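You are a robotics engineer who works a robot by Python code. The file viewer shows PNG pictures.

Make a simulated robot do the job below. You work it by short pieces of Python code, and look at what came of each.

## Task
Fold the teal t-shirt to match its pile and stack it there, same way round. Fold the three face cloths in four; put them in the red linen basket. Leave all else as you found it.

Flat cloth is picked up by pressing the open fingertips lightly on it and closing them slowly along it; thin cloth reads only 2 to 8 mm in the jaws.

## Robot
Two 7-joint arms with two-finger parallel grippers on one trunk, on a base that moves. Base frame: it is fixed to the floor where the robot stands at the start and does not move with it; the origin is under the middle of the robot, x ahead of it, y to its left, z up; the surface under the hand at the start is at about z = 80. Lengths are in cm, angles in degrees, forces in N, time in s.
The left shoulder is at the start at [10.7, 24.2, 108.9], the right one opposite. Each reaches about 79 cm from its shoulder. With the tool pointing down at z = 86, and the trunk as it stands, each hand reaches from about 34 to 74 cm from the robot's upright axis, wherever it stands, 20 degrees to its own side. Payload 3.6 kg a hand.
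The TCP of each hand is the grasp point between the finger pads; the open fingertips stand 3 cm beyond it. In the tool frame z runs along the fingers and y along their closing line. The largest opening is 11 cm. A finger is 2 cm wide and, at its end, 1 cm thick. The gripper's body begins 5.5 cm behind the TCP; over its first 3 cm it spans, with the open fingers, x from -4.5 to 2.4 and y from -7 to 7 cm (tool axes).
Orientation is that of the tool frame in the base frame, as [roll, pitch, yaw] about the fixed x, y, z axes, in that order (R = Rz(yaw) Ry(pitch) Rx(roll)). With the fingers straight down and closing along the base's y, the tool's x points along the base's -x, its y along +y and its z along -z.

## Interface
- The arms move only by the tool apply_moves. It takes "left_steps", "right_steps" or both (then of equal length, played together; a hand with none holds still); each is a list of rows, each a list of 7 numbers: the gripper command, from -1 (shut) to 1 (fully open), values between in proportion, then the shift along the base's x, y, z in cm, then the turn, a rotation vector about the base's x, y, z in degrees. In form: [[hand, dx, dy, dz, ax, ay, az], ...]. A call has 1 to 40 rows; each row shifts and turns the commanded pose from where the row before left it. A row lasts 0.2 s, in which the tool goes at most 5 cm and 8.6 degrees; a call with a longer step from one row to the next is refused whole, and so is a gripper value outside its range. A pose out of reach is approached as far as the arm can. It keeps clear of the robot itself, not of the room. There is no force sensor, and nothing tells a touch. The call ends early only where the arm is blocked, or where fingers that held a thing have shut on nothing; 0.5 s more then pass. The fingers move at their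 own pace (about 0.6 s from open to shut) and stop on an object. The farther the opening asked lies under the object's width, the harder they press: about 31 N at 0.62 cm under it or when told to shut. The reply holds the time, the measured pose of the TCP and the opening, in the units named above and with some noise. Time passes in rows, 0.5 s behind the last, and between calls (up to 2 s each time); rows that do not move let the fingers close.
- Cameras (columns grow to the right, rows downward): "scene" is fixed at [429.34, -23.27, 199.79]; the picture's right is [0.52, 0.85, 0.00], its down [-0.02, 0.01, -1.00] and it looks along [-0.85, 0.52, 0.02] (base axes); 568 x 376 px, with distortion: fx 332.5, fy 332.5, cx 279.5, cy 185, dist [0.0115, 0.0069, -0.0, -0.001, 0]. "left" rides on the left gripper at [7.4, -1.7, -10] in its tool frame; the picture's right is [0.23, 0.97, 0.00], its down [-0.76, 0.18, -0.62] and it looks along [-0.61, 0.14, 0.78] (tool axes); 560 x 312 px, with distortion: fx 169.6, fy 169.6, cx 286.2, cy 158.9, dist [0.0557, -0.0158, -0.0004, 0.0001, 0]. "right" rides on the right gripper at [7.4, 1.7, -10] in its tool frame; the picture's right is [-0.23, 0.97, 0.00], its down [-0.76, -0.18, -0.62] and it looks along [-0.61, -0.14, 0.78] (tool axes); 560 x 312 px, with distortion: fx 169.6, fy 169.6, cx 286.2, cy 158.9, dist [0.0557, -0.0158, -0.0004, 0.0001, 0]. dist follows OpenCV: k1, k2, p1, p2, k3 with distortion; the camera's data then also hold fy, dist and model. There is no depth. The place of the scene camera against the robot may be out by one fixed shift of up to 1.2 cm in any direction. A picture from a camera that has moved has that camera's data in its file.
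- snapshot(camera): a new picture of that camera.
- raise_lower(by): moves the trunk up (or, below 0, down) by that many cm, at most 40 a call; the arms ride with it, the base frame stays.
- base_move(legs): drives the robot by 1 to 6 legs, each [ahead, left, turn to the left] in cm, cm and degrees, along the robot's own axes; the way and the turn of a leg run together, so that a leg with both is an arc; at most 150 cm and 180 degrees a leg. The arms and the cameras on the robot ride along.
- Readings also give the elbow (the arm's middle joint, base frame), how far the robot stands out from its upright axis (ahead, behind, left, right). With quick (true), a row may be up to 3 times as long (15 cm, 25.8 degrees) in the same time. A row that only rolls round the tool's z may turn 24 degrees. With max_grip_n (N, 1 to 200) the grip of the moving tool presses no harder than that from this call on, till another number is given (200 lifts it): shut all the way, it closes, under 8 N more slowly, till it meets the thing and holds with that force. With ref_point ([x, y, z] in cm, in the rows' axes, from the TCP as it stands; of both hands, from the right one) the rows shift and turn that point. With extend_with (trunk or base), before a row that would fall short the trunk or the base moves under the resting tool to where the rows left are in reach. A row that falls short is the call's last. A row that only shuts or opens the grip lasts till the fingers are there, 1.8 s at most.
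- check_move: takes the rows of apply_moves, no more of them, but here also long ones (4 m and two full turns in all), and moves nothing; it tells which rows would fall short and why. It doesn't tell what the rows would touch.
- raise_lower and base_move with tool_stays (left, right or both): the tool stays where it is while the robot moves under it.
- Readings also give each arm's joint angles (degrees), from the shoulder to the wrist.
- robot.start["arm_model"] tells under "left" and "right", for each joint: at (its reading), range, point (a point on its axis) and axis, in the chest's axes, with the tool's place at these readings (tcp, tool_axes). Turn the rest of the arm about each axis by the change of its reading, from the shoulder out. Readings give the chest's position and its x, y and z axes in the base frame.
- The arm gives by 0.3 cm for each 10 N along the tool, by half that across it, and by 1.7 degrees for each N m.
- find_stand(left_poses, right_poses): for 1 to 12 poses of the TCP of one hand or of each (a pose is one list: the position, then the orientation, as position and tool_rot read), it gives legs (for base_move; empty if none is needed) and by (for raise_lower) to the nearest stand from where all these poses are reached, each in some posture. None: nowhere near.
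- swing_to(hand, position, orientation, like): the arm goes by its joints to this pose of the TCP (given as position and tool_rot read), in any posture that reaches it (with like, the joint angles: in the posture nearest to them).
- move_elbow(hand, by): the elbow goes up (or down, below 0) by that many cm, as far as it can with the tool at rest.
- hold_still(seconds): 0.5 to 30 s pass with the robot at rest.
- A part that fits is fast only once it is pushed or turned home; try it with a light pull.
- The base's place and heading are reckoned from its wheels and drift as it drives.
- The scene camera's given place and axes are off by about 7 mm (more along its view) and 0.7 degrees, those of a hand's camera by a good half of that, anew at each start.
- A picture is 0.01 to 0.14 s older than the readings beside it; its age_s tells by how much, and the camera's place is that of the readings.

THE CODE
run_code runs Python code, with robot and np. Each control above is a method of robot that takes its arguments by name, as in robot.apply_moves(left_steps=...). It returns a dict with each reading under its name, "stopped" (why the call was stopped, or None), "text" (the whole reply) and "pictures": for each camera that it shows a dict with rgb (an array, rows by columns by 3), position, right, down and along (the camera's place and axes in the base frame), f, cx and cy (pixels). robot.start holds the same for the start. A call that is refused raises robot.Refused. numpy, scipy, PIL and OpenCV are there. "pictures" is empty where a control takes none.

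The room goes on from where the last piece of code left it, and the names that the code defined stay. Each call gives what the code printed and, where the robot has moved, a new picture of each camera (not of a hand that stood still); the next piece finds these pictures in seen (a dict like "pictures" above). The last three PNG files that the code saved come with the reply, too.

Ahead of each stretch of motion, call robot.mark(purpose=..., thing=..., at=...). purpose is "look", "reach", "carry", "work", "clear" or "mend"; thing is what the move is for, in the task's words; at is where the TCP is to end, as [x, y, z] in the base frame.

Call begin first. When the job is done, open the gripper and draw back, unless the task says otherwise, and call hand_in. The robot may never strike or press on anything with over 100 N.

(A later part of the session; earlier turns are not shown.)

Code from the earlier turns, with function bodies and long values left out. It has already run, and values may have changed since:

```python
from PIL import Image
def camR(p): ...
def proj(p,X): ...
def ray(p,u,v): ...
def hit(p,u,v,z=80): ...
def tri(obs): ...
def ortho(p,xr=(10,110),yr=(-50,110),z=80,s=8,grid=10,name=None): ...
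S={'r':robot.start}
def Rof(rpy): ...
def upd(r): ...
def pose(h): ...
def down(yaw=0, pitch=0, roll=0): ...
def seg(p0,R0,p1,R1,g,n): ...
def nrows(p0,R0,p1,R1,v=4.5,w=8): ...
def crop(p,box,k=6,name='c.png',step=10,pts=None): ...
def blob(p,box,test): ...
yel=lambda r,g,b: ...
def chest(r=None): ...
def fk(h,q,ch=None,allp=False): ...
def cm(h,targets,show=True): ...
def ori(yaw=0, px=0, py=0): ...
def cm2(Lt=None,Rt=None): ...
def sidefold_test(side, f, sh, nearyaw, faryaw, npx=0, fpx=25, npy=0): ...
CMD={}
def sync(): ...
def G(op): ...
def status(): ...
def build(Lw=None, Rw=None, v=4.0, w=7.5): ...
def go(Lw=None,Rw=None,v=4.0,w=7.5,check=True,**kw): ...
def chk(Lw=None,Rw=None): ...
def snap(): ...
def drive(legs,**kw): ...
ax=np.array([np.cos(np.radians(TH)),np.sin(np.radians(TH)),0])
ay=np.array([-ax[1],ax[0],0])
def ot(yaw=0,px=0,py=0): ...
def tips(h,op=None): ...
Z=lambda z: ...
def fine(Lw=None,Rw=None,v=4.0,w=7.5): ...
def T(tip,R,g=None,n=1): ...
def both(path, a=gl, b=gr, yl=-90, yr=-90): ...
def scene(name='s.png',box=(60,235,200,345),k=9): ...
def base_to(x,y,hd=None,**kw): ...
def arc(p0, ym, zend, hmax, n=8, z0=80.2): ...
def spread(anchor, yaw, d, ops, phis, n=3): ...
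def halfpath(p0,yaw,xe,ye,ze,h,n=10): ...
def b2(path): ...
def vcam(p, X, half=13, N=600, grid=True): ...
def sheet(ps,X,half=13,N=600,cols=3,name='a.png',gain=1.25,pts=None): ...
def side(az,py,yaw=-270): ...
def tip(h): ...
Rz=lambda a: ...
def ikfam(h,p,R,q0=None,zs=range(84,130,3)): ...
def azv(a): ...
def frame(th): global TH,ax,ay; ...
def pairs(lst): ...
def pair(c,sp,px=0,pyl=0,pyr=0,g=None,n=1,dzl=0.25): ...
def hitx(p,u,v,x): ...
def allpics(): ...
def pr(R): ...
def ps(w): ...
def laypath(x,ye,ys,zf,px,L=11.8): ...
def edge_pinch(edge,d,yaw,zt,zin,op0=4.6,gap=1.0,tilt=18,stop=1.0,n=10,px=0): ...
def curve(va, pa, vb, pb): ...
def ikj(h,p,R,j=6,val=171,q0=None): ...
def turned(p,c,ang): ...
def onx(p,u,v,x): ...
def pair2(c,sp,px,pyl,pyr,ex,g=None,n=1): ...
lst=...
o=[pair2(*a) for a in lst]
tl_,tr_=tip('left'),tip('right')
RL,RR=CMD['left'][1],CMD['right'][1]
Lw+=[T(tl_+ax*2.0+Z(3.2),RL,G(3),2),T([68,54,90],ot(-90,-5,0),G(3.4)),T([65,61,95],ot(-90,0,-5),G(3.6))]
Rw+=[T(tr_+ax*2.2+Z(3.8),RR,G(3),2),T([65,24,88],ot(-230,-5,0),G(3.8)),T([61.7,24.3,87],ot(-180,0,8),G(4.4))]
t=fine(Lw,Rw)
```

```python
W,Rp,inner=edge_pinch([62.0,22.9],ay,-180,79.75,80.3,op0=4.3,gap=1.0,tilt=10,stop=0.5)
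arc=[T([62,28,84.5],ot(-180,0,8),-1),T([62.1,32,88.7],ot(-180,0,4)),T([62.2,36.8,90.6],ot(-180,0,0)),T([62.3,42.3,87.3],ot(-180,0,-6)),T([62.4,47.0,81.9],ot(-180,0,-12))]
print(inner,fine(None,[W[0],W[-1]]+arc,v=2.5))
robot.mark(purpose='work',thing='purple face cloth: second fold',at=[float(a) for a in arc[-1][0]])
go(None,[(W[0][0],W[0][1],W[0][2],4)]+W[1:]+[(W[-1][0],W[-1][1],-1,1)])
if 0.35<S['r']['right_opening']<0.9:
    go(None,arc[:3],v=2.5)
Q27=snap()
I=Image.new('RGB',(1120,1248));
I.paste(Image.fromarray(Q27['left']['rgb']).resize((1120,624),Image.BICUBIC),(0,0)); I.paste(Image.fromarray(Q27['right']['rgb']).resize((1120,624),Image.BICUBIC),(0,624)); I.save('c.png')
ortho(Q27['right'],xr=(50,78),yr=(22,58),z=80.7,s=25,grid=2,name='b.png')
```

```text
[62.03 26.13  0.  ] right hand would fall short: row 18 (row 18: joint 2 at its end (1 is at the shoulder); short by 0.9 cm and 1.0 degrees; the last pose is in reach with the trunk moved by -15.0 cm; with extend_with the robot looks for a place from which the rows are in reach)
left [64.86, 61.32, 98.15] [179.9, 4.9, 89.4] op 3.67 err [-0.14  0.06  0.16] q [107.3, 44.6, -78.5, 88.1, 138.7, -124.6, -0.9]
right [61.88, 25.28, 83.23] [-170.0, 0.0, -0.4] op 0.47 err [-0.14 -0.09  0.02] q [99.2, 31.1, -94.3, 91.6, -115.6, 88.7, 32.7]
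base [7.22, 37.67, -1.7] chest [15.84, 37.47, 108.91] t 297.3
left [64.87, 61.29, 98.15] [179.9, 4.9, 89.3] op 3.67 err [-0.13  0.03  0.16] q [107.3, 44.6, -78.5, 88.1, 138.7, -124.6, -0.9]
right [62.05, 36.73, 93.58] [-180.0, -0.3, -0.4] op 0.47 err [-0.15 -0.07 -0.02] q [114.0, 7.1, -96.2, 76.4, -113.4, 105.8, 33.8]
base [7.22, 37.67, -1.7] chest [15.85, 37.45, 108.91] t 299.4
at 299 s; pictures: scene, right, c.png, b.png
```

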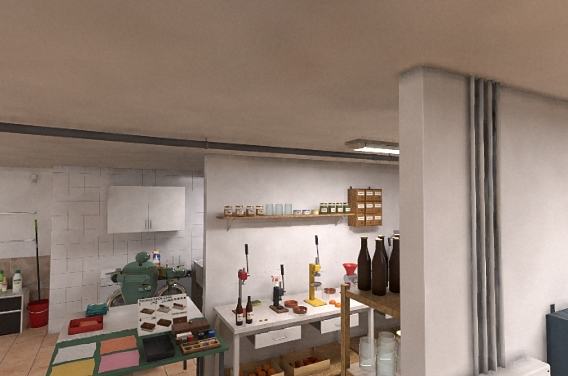

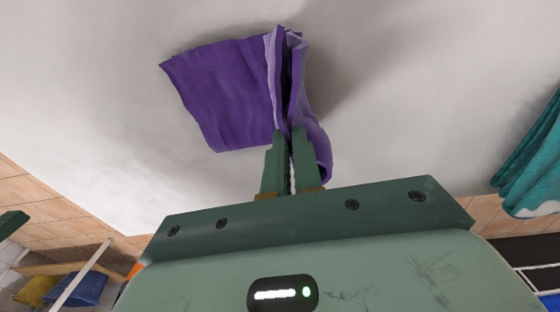

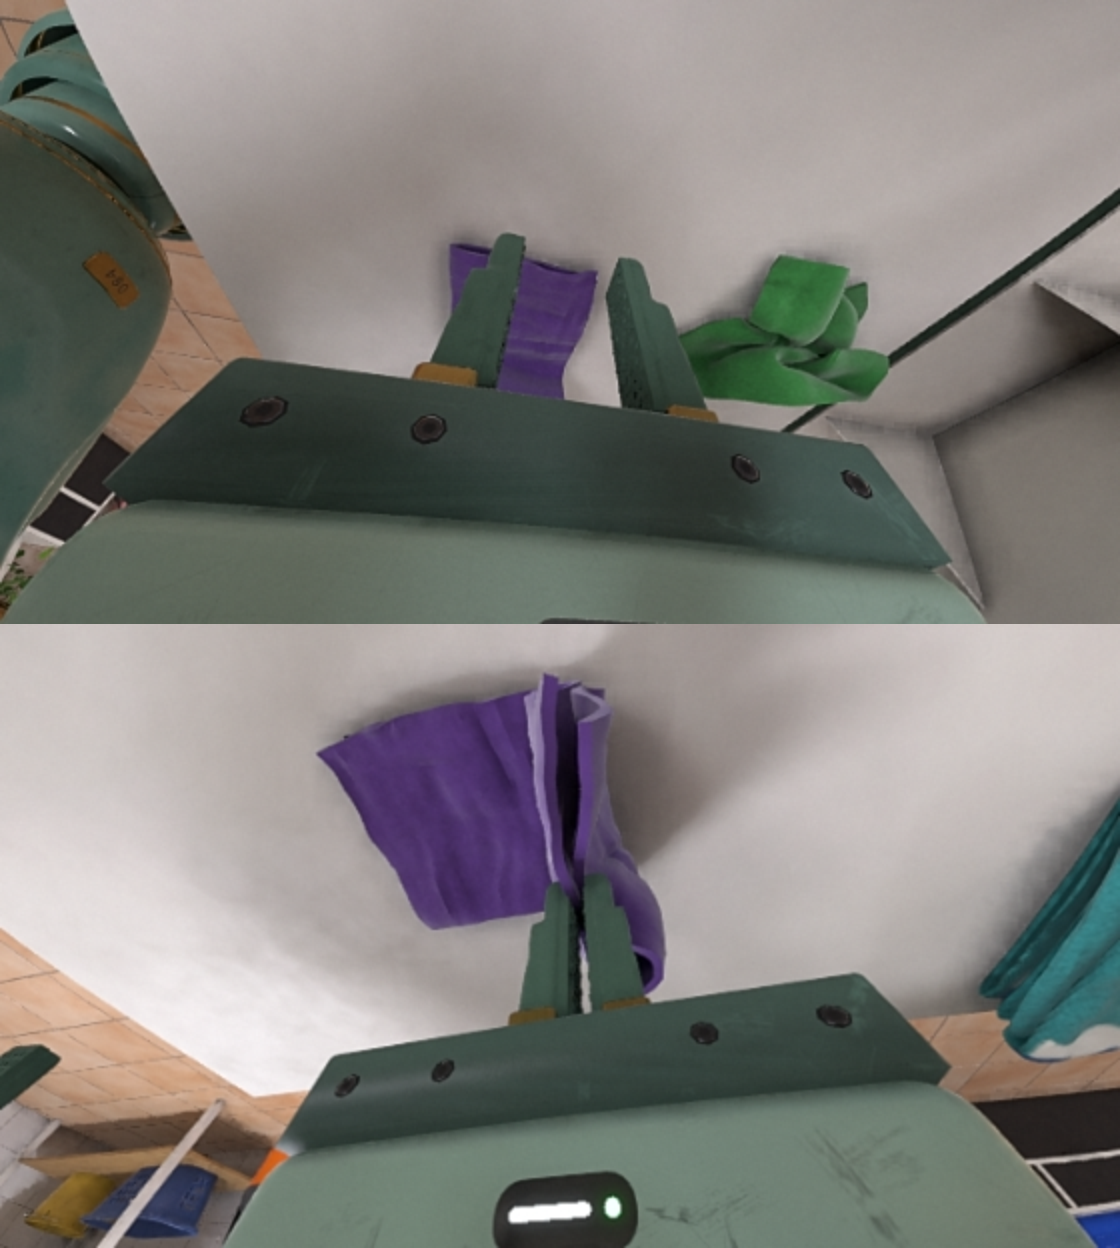

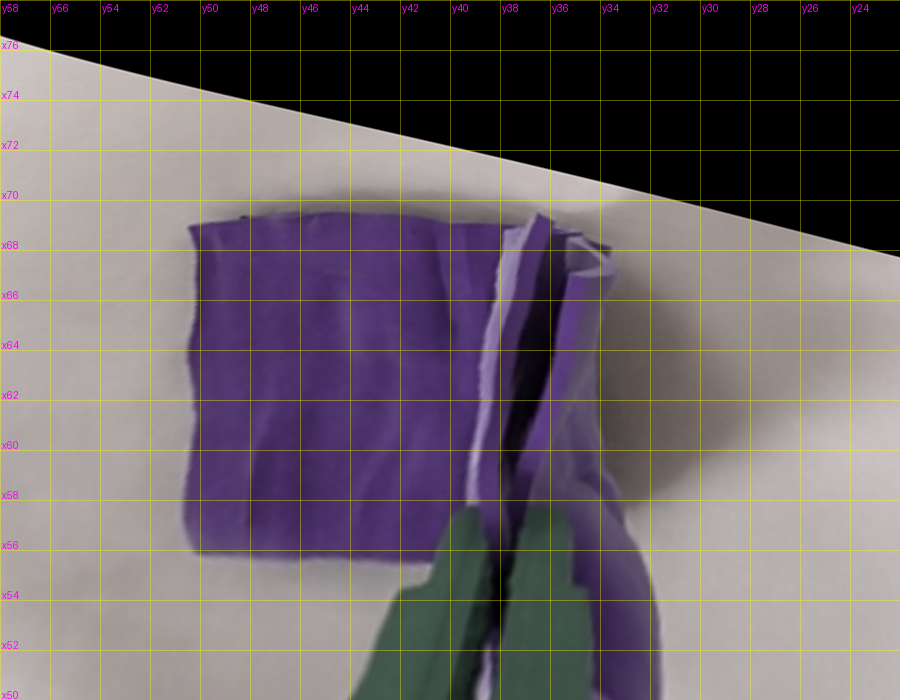

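```python
Re=ot(-180,0,-6)
Rw=[T([62.3,42.3,87.3],ot(-180,0,-4),-1),T([62.4,47.0,81.7],Re)]
for op,py in[(1.0,-5),(1.9,-4),(2.8,-2)]:
    Rw.append(T([62.4,47.0+(op-0.5)/2,81.75+0.15*op],ot(-180,0,py),G(op),1))
Rw+=[T([62.4,48.9,85.5],ot(-180,0,2),G(3),2)]
Lw=[T([65,65,96],ot(-90,0,-5)),T([65,67,96],ot(-90,0,-5))]; Lw+=[Lw[-1]]*4
t=fine(Lw,Rw,v=2.2); print(t)
if 'every' in t:
    go(Lw,Rw,v=2.2)
    robot.mark(purpose='reach',thing='folded purple face cloth',at=[62.3,38,83.5])
    go(None,[T([62.3,43,88.5],ot(-180,0,8),G(3.8)),T([62.3,37,87.5],ot(-180,0,16),G(4.6))])
    Q28=snap()
    a=ortho(Q28['left'],xr=(50,78),yr=(28,58),z=81.5,s=26,grid=2); b=ortho(Q28['right'],xr=(50,78),yr=(28,58),z=81.5,s=26,grid=2)
    I=Image.new('RGB',(1560,728)); I.paste(a,(0,0)); I.paste(b,(780,0)); I.save('b.png')
    V=sheet([Q28['left'],Q28['right']],[62.3,44,81.5],half=11,gain=1.6,N=800,cols=2)
```

```text
every row is in reach
left [64.91, 67.28, 99.17] [-180.0, 5.1, 89.4] op 3.67 err [-0.09  0.02  0.18] q [108.0, 50.6, -77.5, 85.6, 141.1, -128.2, -6.8]
right [62.33, 48.74, 88.5] [-178.2, -0.3, -0.4] op 3.06 err [-0.07 -0.06  0.  ] q [107.1, -16.0, -97.6, 49.0, -113.2, 100.8, 32.2]
base [7.22, 37.67, -1.7] chest [15.85, 37.49, 108.91] t 304.2
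left [64.9, 67.3, 99.19] [-180.0, 5.1, 89.4] op 3.67 err [-0.1   0.04  0.2 ] q [107.9, 50.6, -77.5, 85.5, 141.0, -128.1, -6.9]
right [62.15, 36.11, 90.38] [-163.9, -0.3, -0.5] op 4.57 err [-0.14 -0.06 -0.  ] q [102.2, 17.6, -86.6, 85.0, -113.7, 92.8, 37.9]
base [7.22, 37.67, -1.7] chest [15.82, 37.52, 108.99] t 305.5
at 305 s; pictures: scene, right, left, b.png, a.png
```

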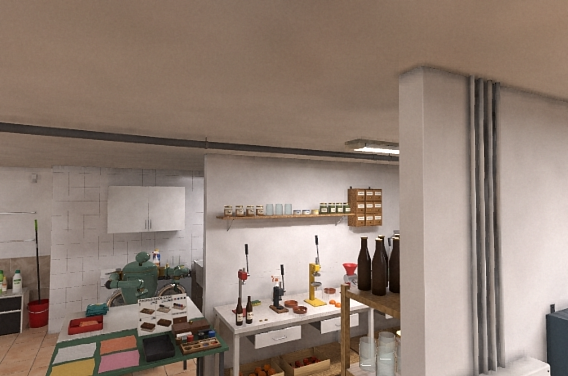

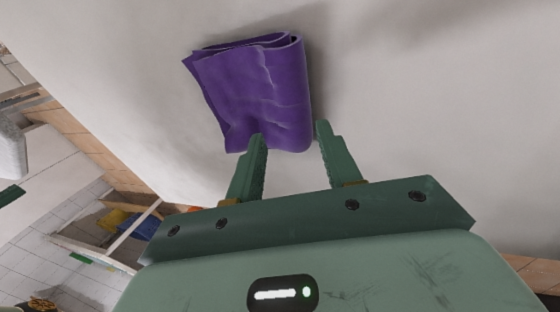

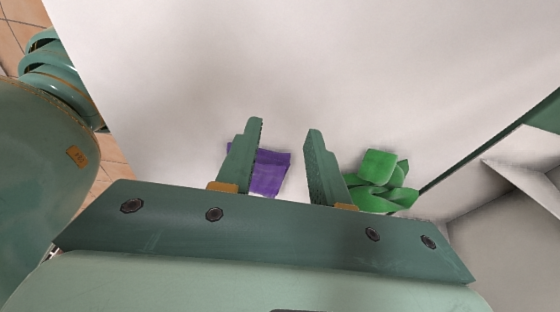

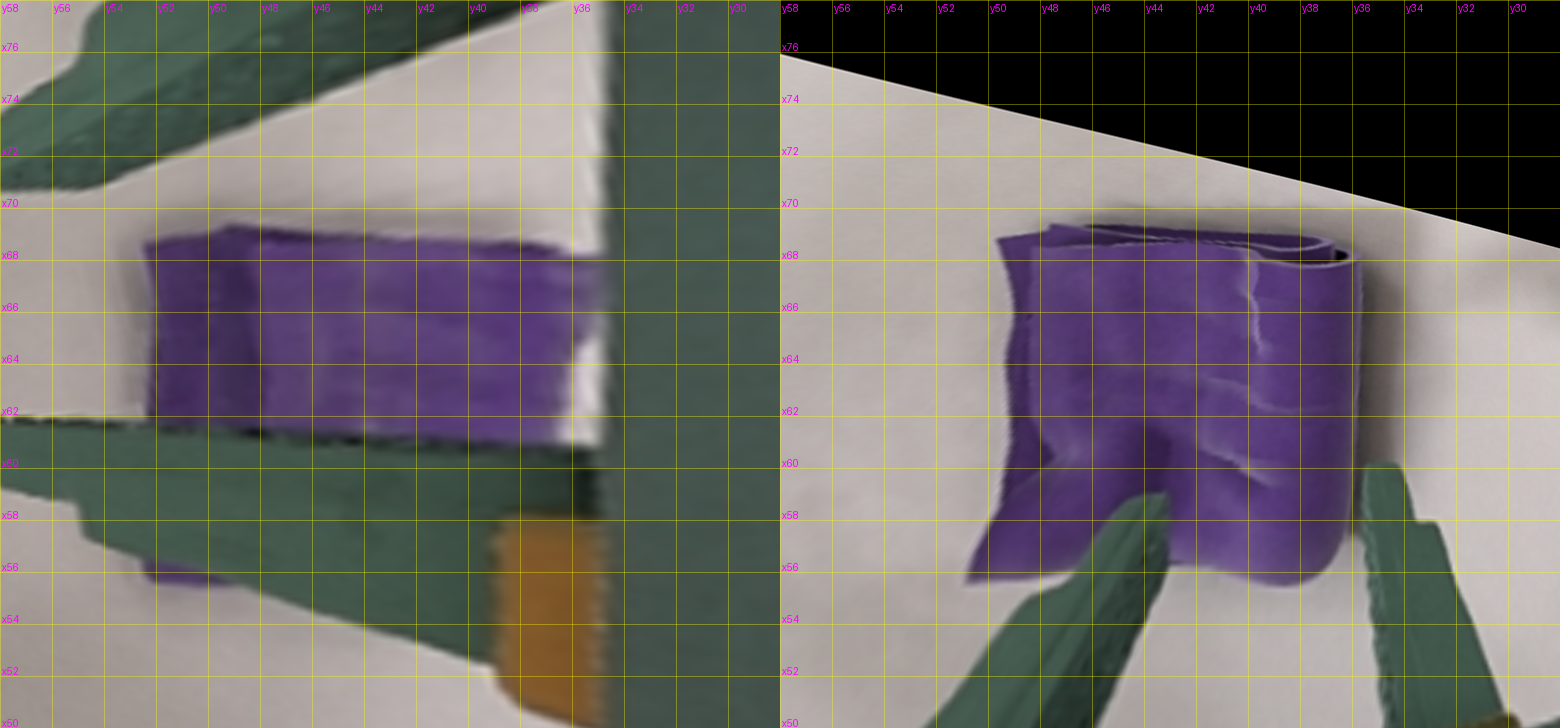

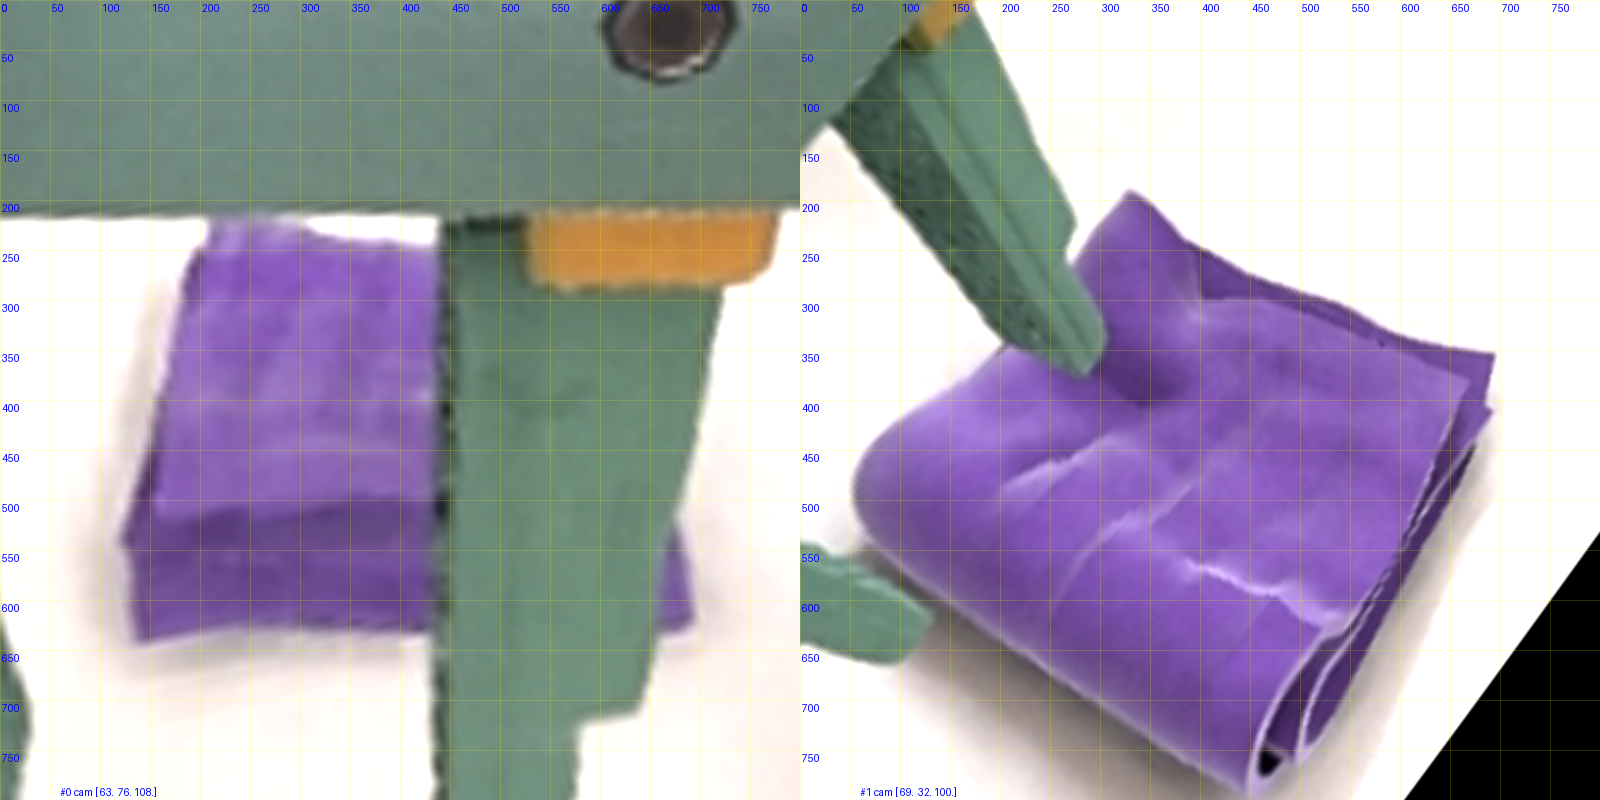

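```python
W,Rp,inner=edge_pinch([62.3,35.8],ay,-180,79.85,80.9,op0=4.6,gap=1.0,tilt=18,stop=1.0)
go(None,[(W[0][0],W[0][1],W[0][2],4)]+W[1:]+[(W[-1][0],W[-1][1],-1,2)])
Q29=snap()
if 0.8<S['r']['right_opening']<1.6:
    robot.mark(purpose='carry',thing='folded purple face cloth',at=[81.7,-16.5,86])
    go(None,[T([62.3,40,85],Rp,-1),T([62.3,42,92],ot(-180,0,14)),T([64,36,102.5],ot(-181,8,9))],v=3.5)
    Q30=snap()
    base_to(10.5,8,-1)
Q31=snap()
I=Image.new('RGB',(1120,1248));
I.paste(Image.fromarray(Q29['right']['rgb']).resize((1120,624),Image.BICUBIC),(0,0)); I.paste(Image.fromarray(Q31['right']['rgb']).resize((1120,624),Image.BICUBIC),(0,624)); I.save('c.png')
scene('s.png',(55,275,135,345),10)
```

```text
left [64.87, 67.29, 99.15] [-180.0, 5.0, 89.4] op 3.67 err [-0.13  0.03  0.16] q [107.8, 50.7, -77.5, 85.6, 140.9, -128.0, -6.9]
right [62.18, 37.68, 83.65] [-161.7, -0.1, -0.7] op 0.61 err [-0.14 -0.09  0.05] q [94.2, 15.5, -87.8, 82.1, -116.5, 84.8, 39.7]
base [7.22, 37.67, -1.7] chest [15.82, 37.49, 108.99] t 313.9
at 314 s; pictures: scene, right, c.png, s.png
```

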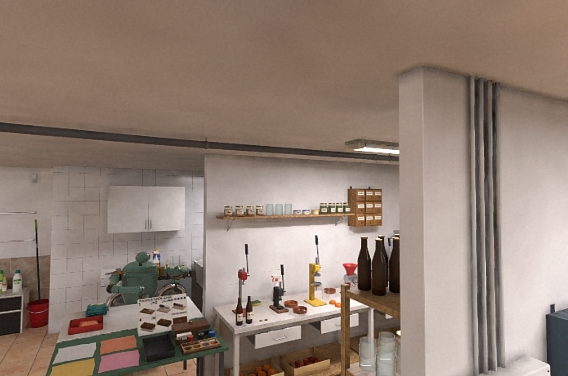

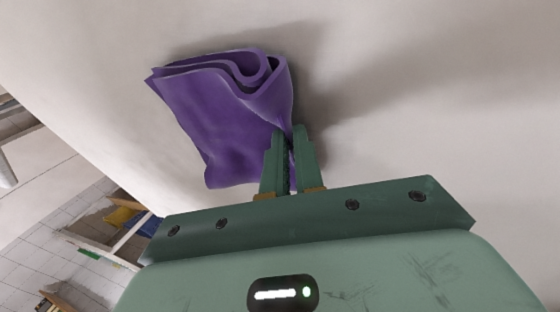

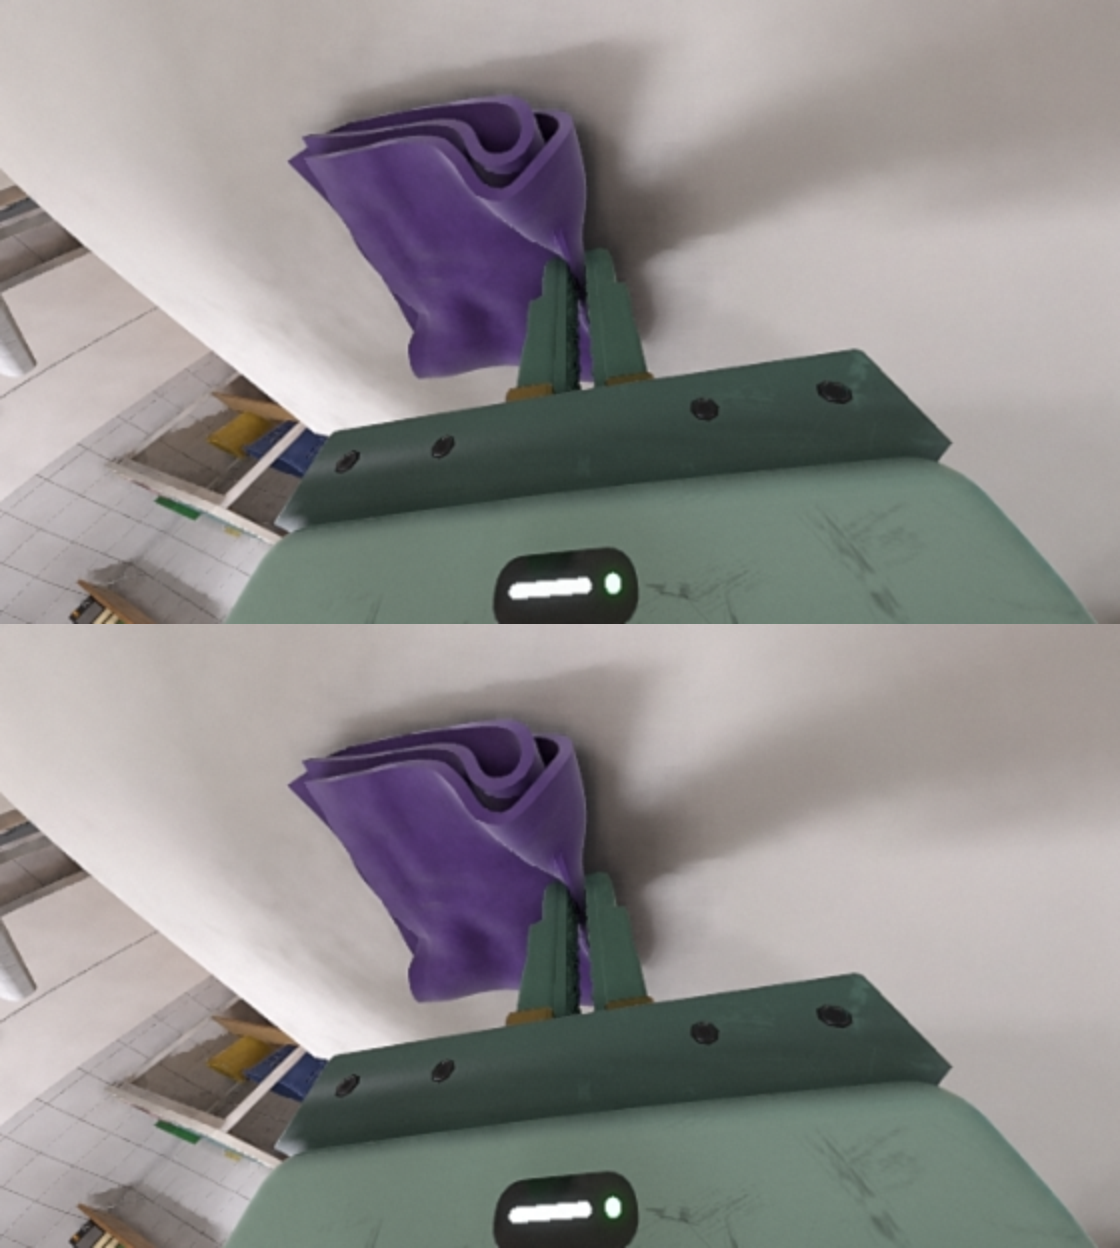

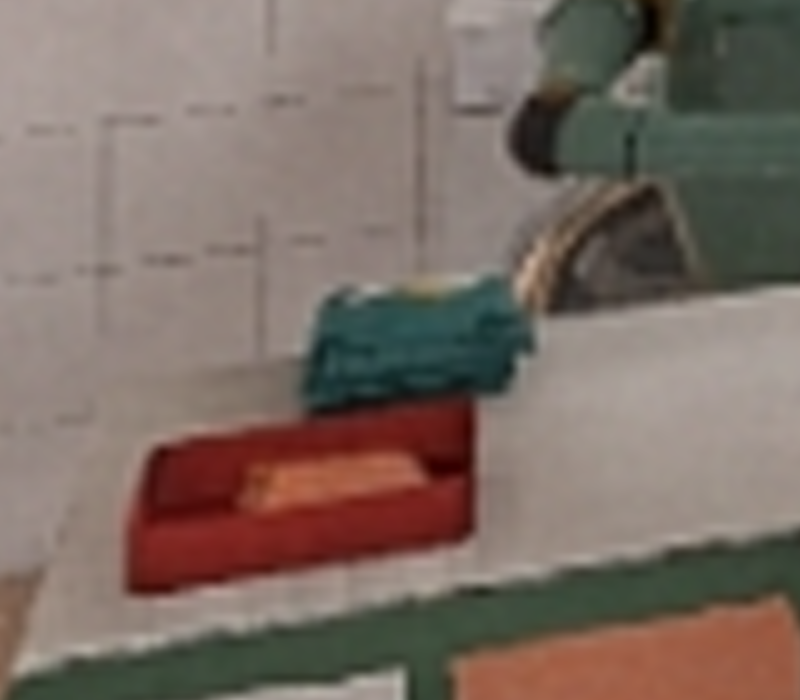

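```python
Q32=snap()
p=dict(Q32['right']); p['rgb']=np.clip(np.mean([Q32['right']['rgb'],Q31['right']['rgb'],Q29['right']['rgb']],0)*1.9,0,255).astype(np.uint8)
crop(p,(200,35,330,200),k=8,name='c.png',step=200)
V=sheet([Q32['left']],[62.3,42,82],half=10,gain=1.8,N=700,cols=1)
print(robot.snapshot(camera='right')['right_opening'] if 'right_opening' in robot.snapshot(camera='right') else '')
```

```text
at 315 s; pictures: c.png, a.png
```

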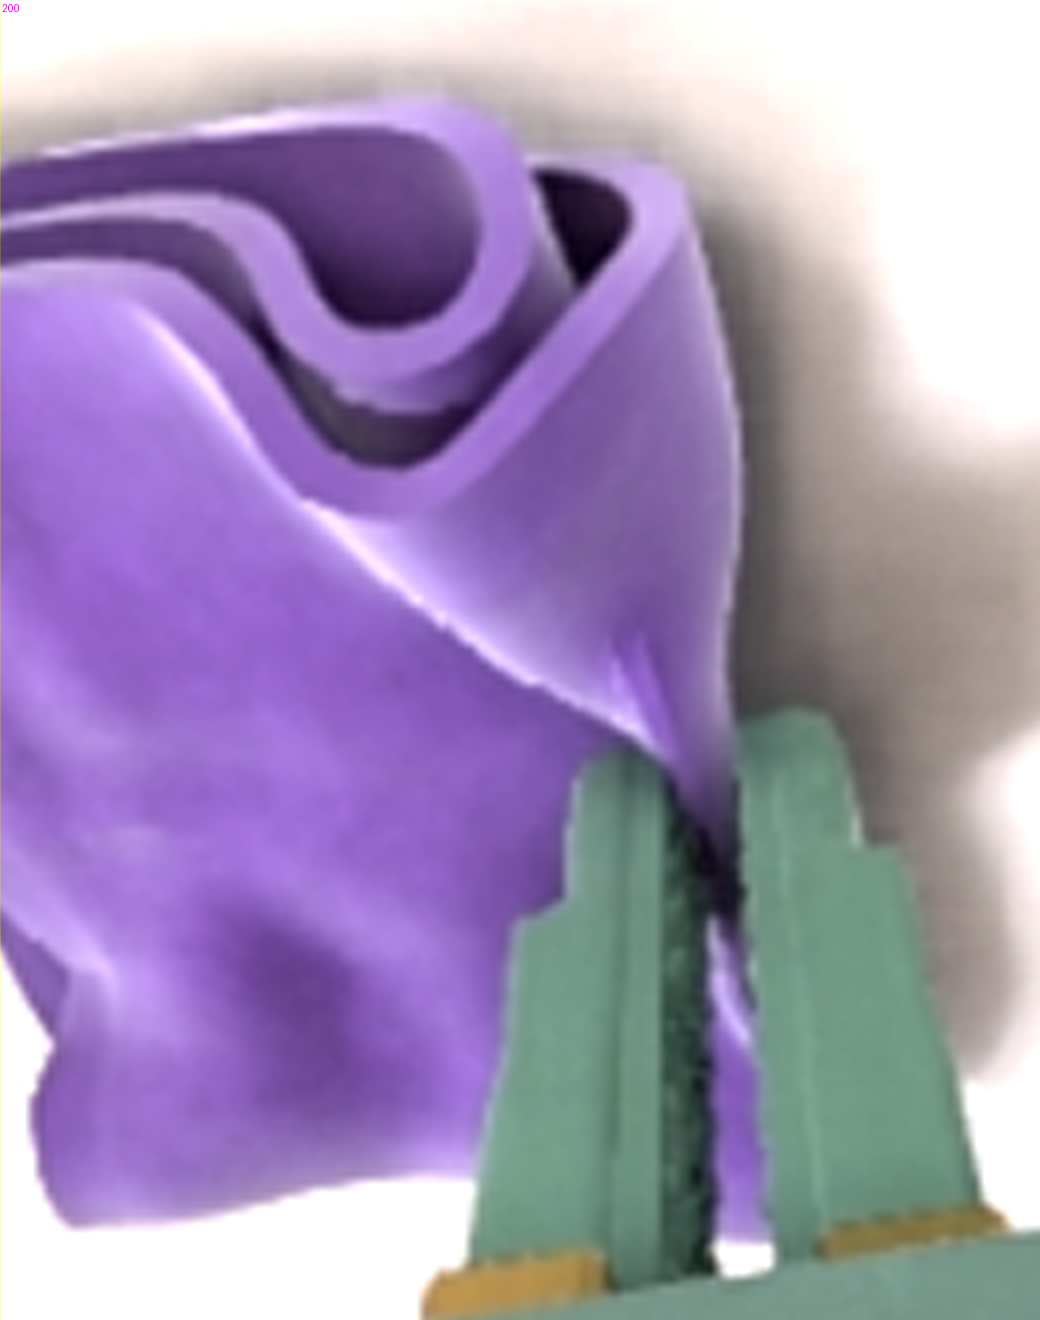

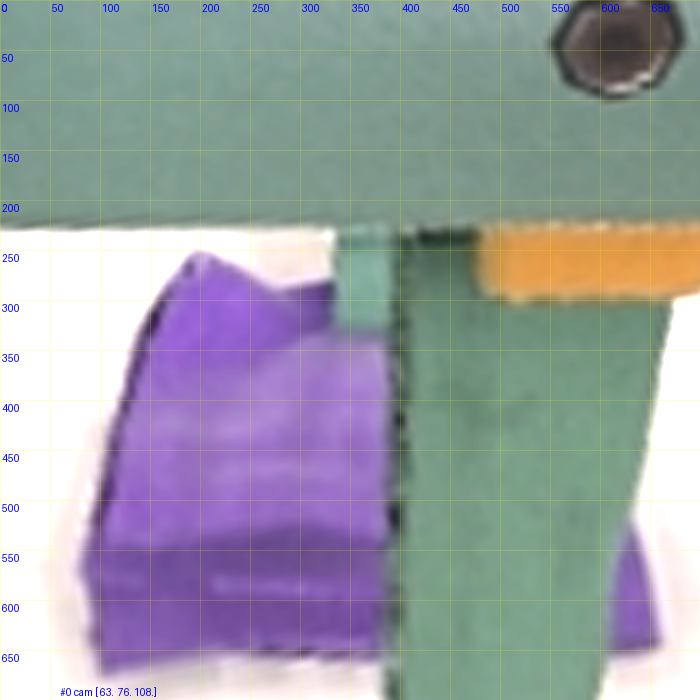

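```python
V=sheet([Q28['left'],Q28['right']],[62.3,44,81.5],half=11,gain=1.6,N=800,cols=2,name='x.png')
for n,a,b in[('top',(152,518),(668,380)),('l3',(122,540),(692,410)),('l2',(135,645),(695,354))]:
    print(n,tri([(V[0],*a),(V[1],*b)]))
q=Q32['right']
for n,a,b in[('top',(305/2,155/2),(668,380)),('l3',(303/2,137/2),(692,410)),('l2',(289/2,161/2),(695,354))]:
    print(n,tri([(q,a[0]-.25,a[1]-.25),(V[1],*b)]),hit(q,*a,81).round(1))
V=sheet([Q32['left'],Q32['right']],[66,48,81.5],half=5,gain=1.9,N=800,cols=2)
```

```text
top (array([68.58, 48.38, 81.48]), [0.1, 0.1])
l3 (array([69.46, 48.37, 80.69]), [0.07, 0.07])
l2 (array([68.88, 51.23, 79.96]), [0.09, 0.09])
top (array([68.53, 47.69, 82.19]), [0.02, 0.02]) [68.4 49.4 81. ]
l3 (array([69.25, 46.64, 82.59]), [0.14, 0.14]) [69.  48.8 81. ]
l2 (array([68.66, 49.13, 81.99]), [0.2, 0.2]) [68.3 50.6 81. ]
at 315 s; pictures: x.png, a.png
```

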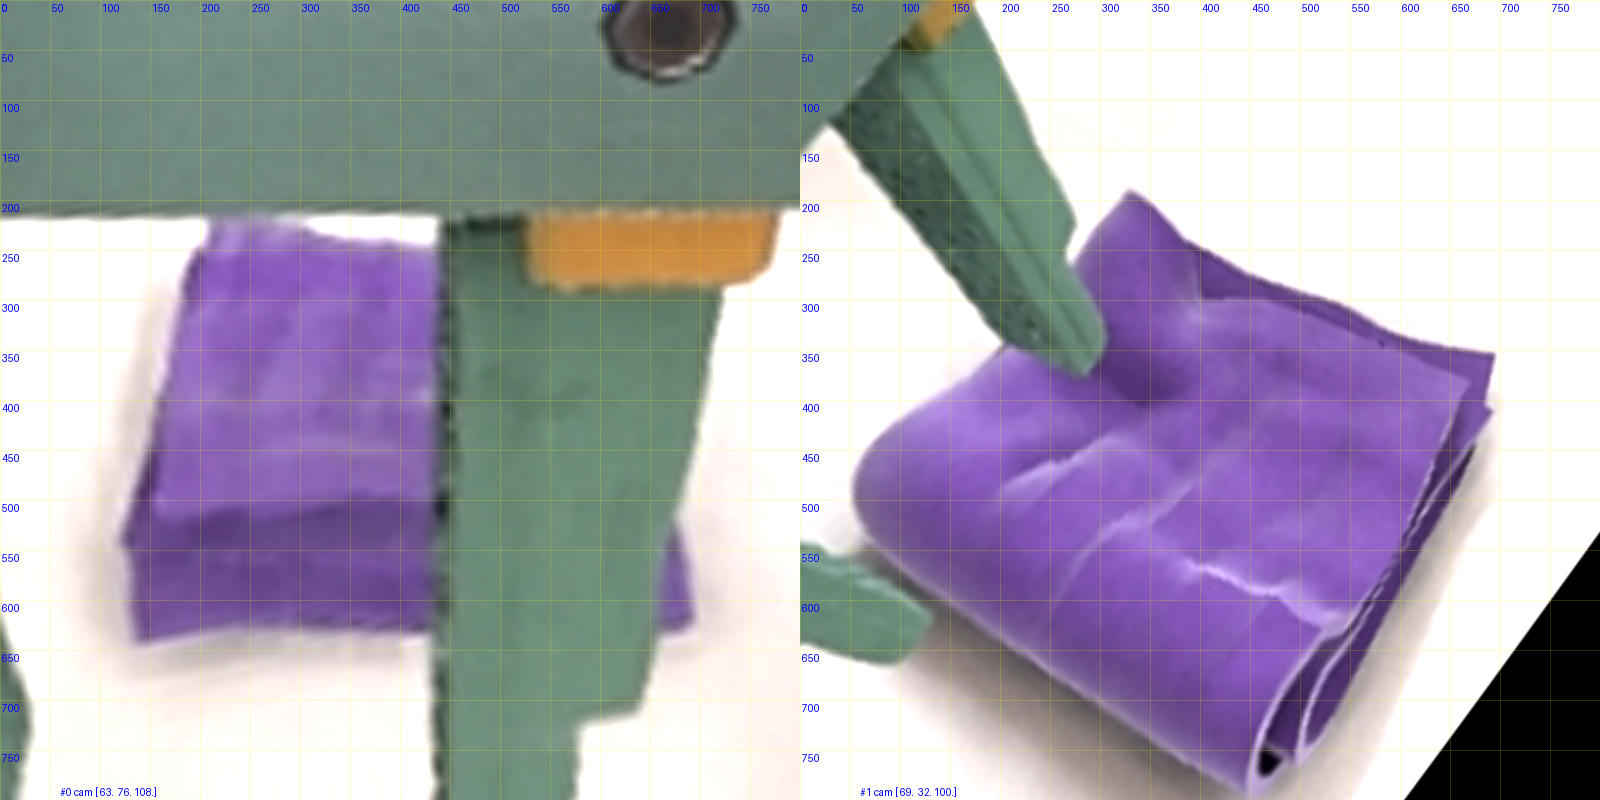

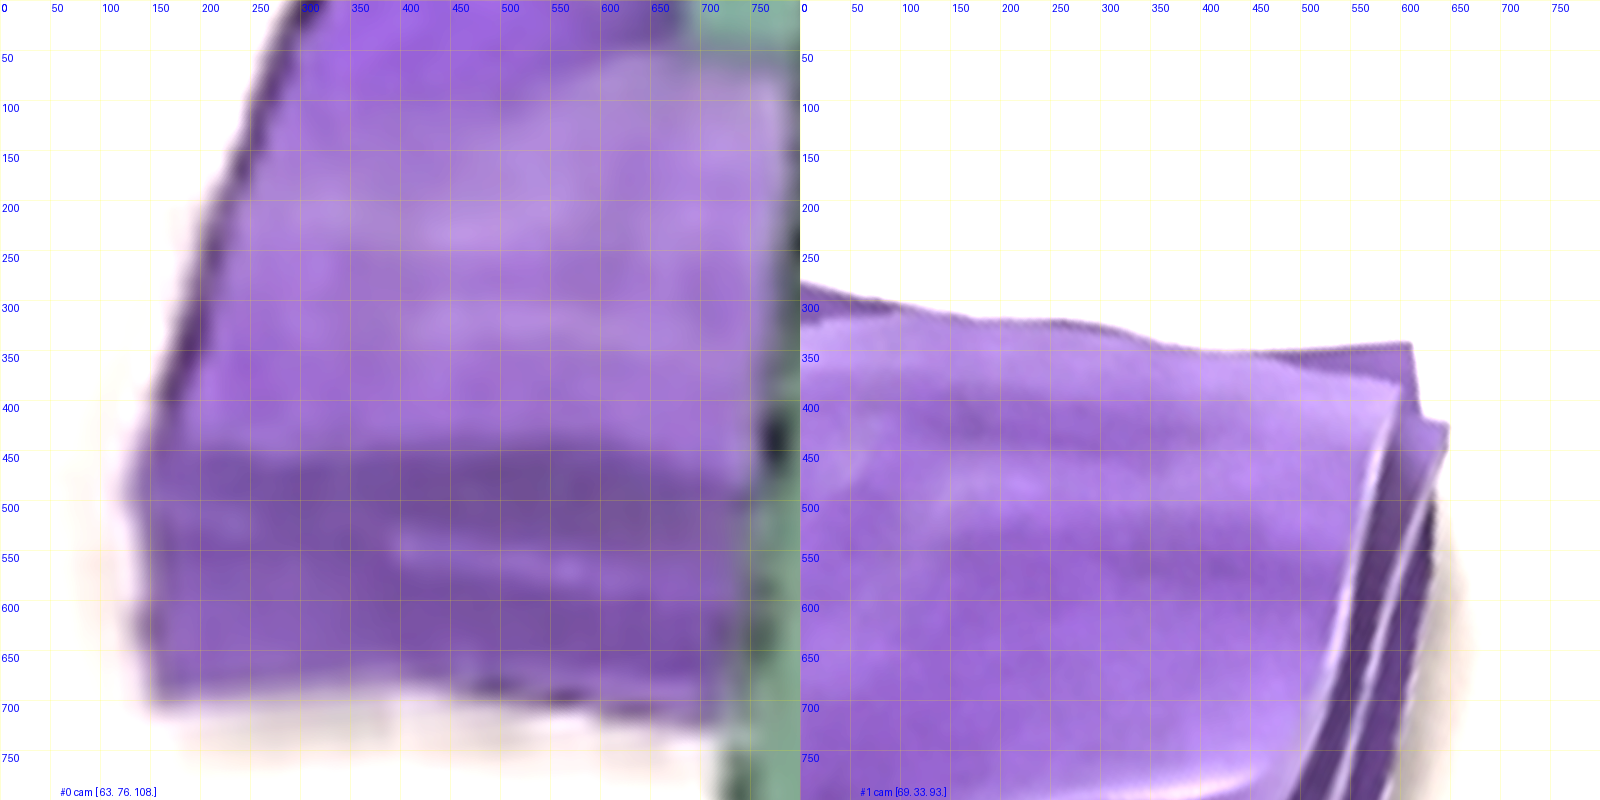

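```python
robot.mark(purpose='mend',thing='folded purple face cloth',at=[62.3,48,84])
t0=tip('right'); e=ay*np.cos(np.radians(18))+Z(np.sin(np.radians(18)))
W=[T(t0-e*(op-1.0)/2+Z(0.25*op),Rp,G(op),1) for op in(1.4,2.4,3.4,4.2)]
W+=[T(t0-e*1.6+Z(4),ot(-180,0,12),G(4.2),1),T([62.3,40.5,88],ot(-180,0,-8),G(4.2))]
go(None,W,v=3)
Q33=snap()
base_to(7.2,45.5)
Q34=snap()
V=sheet([Q34['right'],Q33['right'],Q34['left']],[62.3,46,81.5],half=10,gain=1.7)
ortho(Q34['right'],xr=(52,74),yr=(32,56),z=81.0,s=36,grid=2,name='b.png')
```

```text
left [64.89, 67.29, 99.13] [-180.0, 5.0, 89.4] op 3.67 err [-0.11  0.03  0.14] q [107.8, 50.7, -77.5, 85.6, 140.9, -128.0, -6.9]
right [62.2, 40.8, 90.93] [172.1, -0.3, -0.6] op 4.18 err [-0.1  -0.12 -0.04] q [112.9, -5.8, -101.2, 63.1, -115.9, 110.0, 31.0]
base [7.22, 37.67, -1.7] chest [15.84, 37.49, 108.99] t 316.9
left [64.75, 75.15, 99.08] [-180.0, 5.1, 89.5] op 3.67 err [0. 0. 0.] q [107.8, 50.7, -77.5, 85.6, 140.9, -128.0, -6.9]
right [62.05, 48.64, 90.95] [172.1, -0.2, -0.5] op 4.18 err [0. 0. 0.] q [112.9, -5.8, -101.2, 63.2, -115.8, 110.0, 31.0]
base [6.67, 45.49, -1.5] chest [15.75, 45.3, 108.99] t 318.3
at 318 s; pictures: scene, right, left, a.png, b.png
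```

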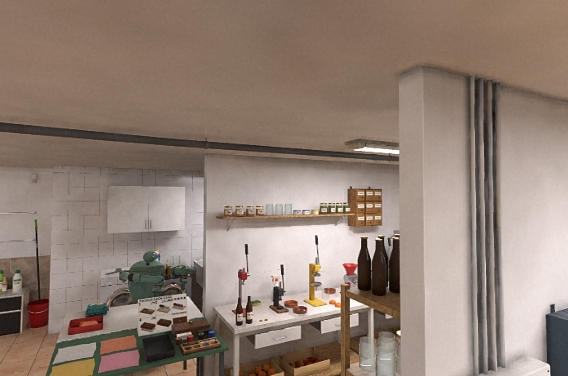

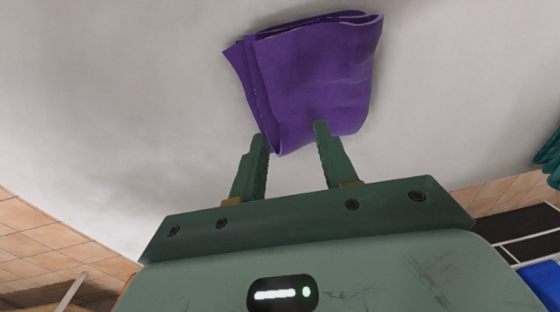

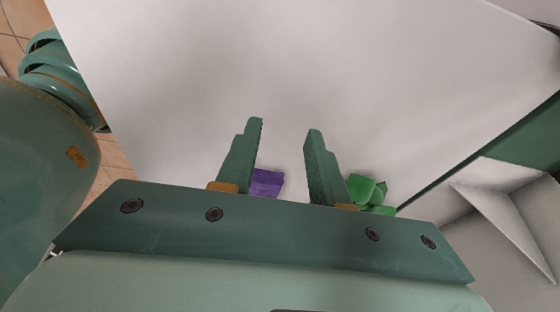

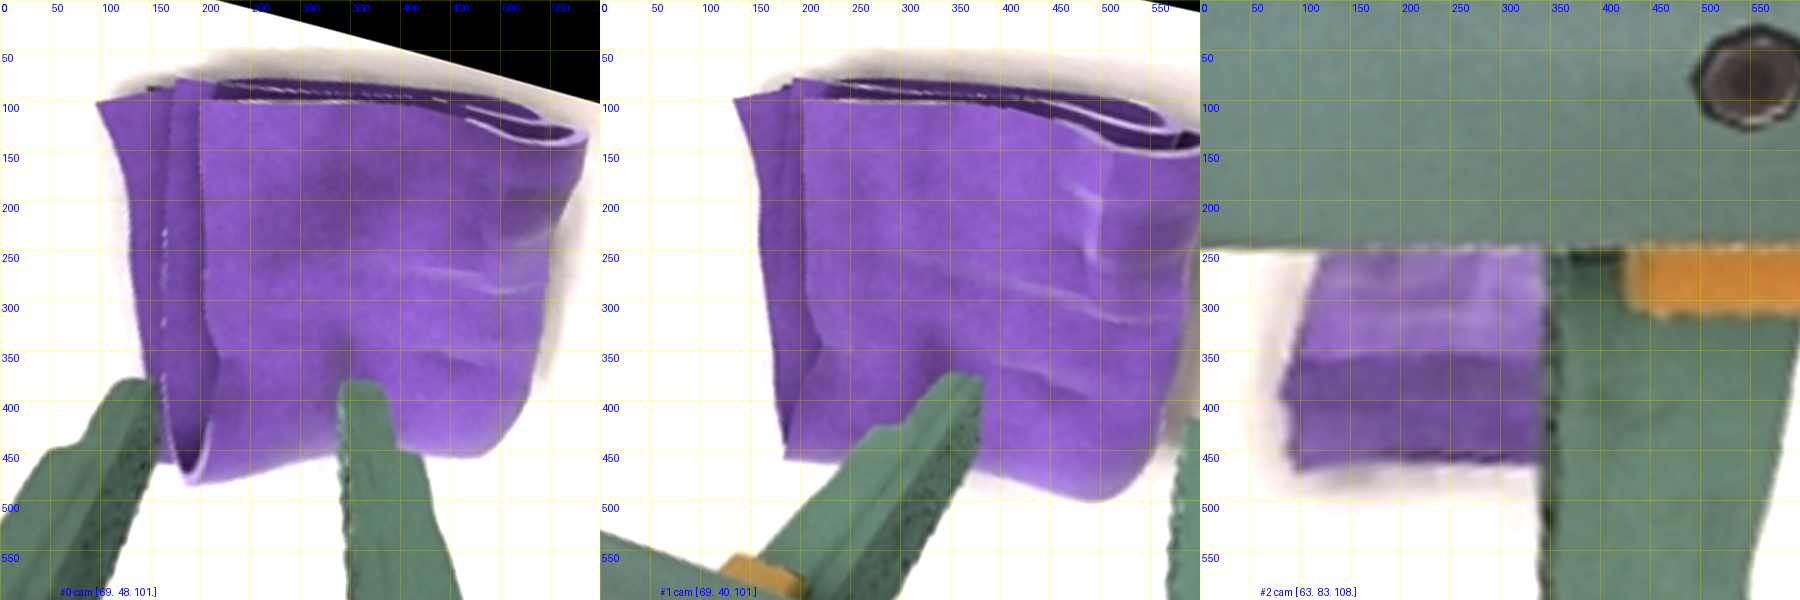

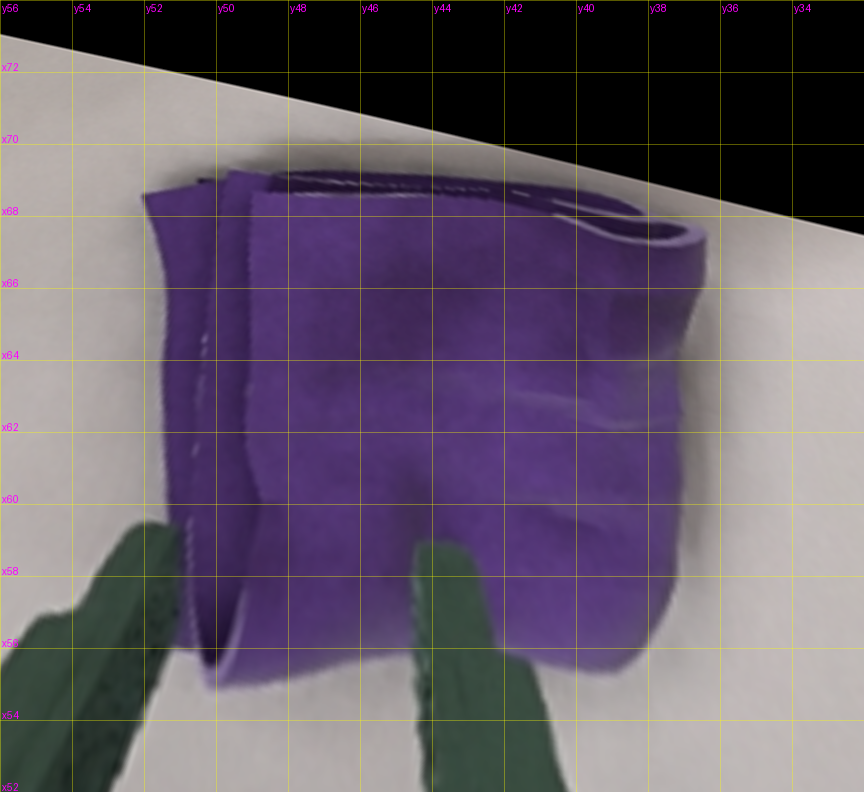

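```python
W,Rp,inner=edge_pinch([62.2,51.5],-ay,-180,79.72,80.85,op0=6.2,gap=0.9,tilt=11,stop=1.0,n=13)
lift=[T([62.2,45.3,85],Rp,-1),T([62.2,43,92],ot(-180,0,-10))]
print(inner,fine(None,[W[0],W[-1]]+lift))
robot.mark(purpose='reach',thing='folded purple face cloth',at=[float(a) for a in W[-1][0]])
go(None,[(W[0][0]+Z(3),W[0][1],W[0][2],2),(W[0][0],W[0][1],W[0][2],3)]+W[1:]+[(W[-1][0],W[-1][1],-1,2)])
Q35=snap()
p=dict(Q35['right']); p['rgb']=np.clip(p['rgb']*1.8,0,255).astype(np.uint8)
crop(p,(220,20,440,200),k=6,name='c.png',step=500)
```

```text
[62.15 46.31  0.  ] every row is in reach
left [64.71, 75.1, 99.13] [179.9, 5.1, 89.4] op 3.67 err [-0.04 -0.05  0.05] q [107.8, 50.7, -77.5, 85.6, 140.9, -128.0, -6.9]
right [62.27, 47.44, 84.05] [169.2, 0.0, -0.7] op 1.26 err [0.11 0.06 0.35] q [106.2, -6.7, -105.6, 61.1, -118.2, 105.2, 33.2]
base [6.67, 45.49, -1.5] chest [15.65, 45.27, 109.0] t 322.3
at 322 s; pictures: scene, right, c.png
```

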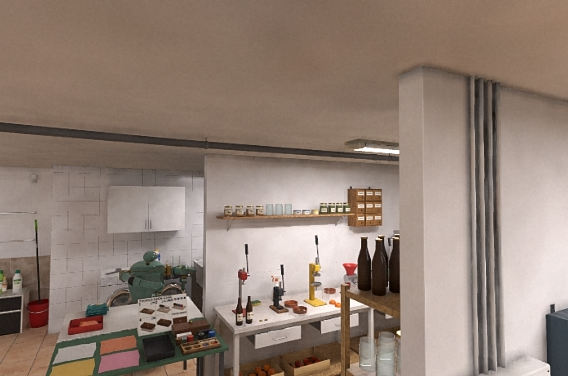

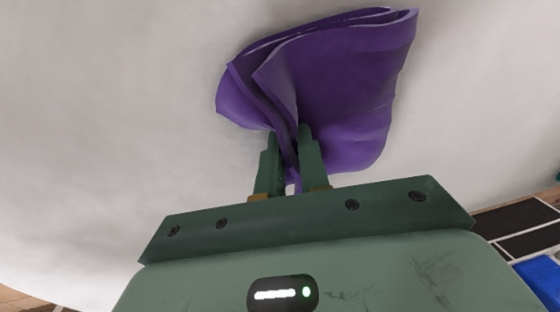

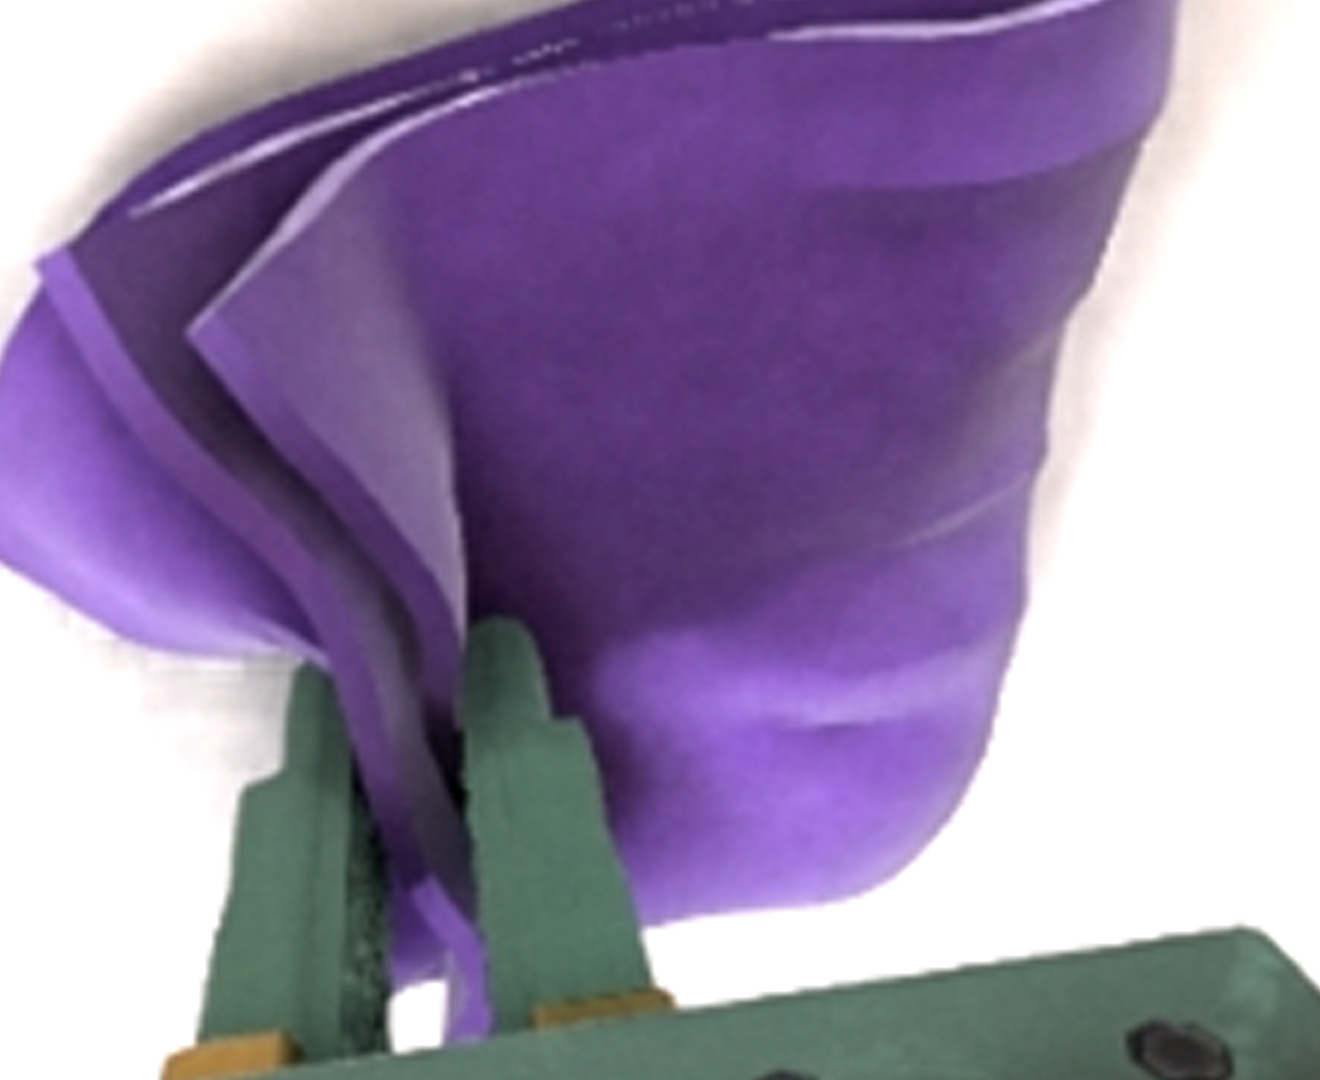

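```python
robot.mark(purpose='carry',thing='folded purple face cloth',at=[81.7,-10,86])
go(None,lift,v=2.5)
Q36=snap()
p=dict(Q36['right']); p['rgb']=np.clip(p['rgb']*1.8,0,255).astype(np.uint8)
crop(p,(180,20,400,200),k=5,name='c.png',step=500)
V=sheet([Q36['left']],[62.3,43,87],half=10,gain=1.8,N=700,cols=1)
```

```text
left [64.76, 75.11, 99.1] [-180.0, 5.1, 89.5] op 3.67 err [ 0.01 -0.04  0.02] q [107.8, 50.7, -77.5, 85.6, 140.9, -128.0, -6.9]
right [62.23, 43.53, 95.02] [170.0, -0.3, -0.7] op 1.22 err [0.03 0.01 0.07] q [119.4, 2.0, -102.8, 71.0, -113.3, 113.3, 28.5]
base [6.67, 45.49, -1.5] chest [15.74, 45.26, 108.97] t 323.8
at 324 s; pictures: scene, right, c.png, a.png
```

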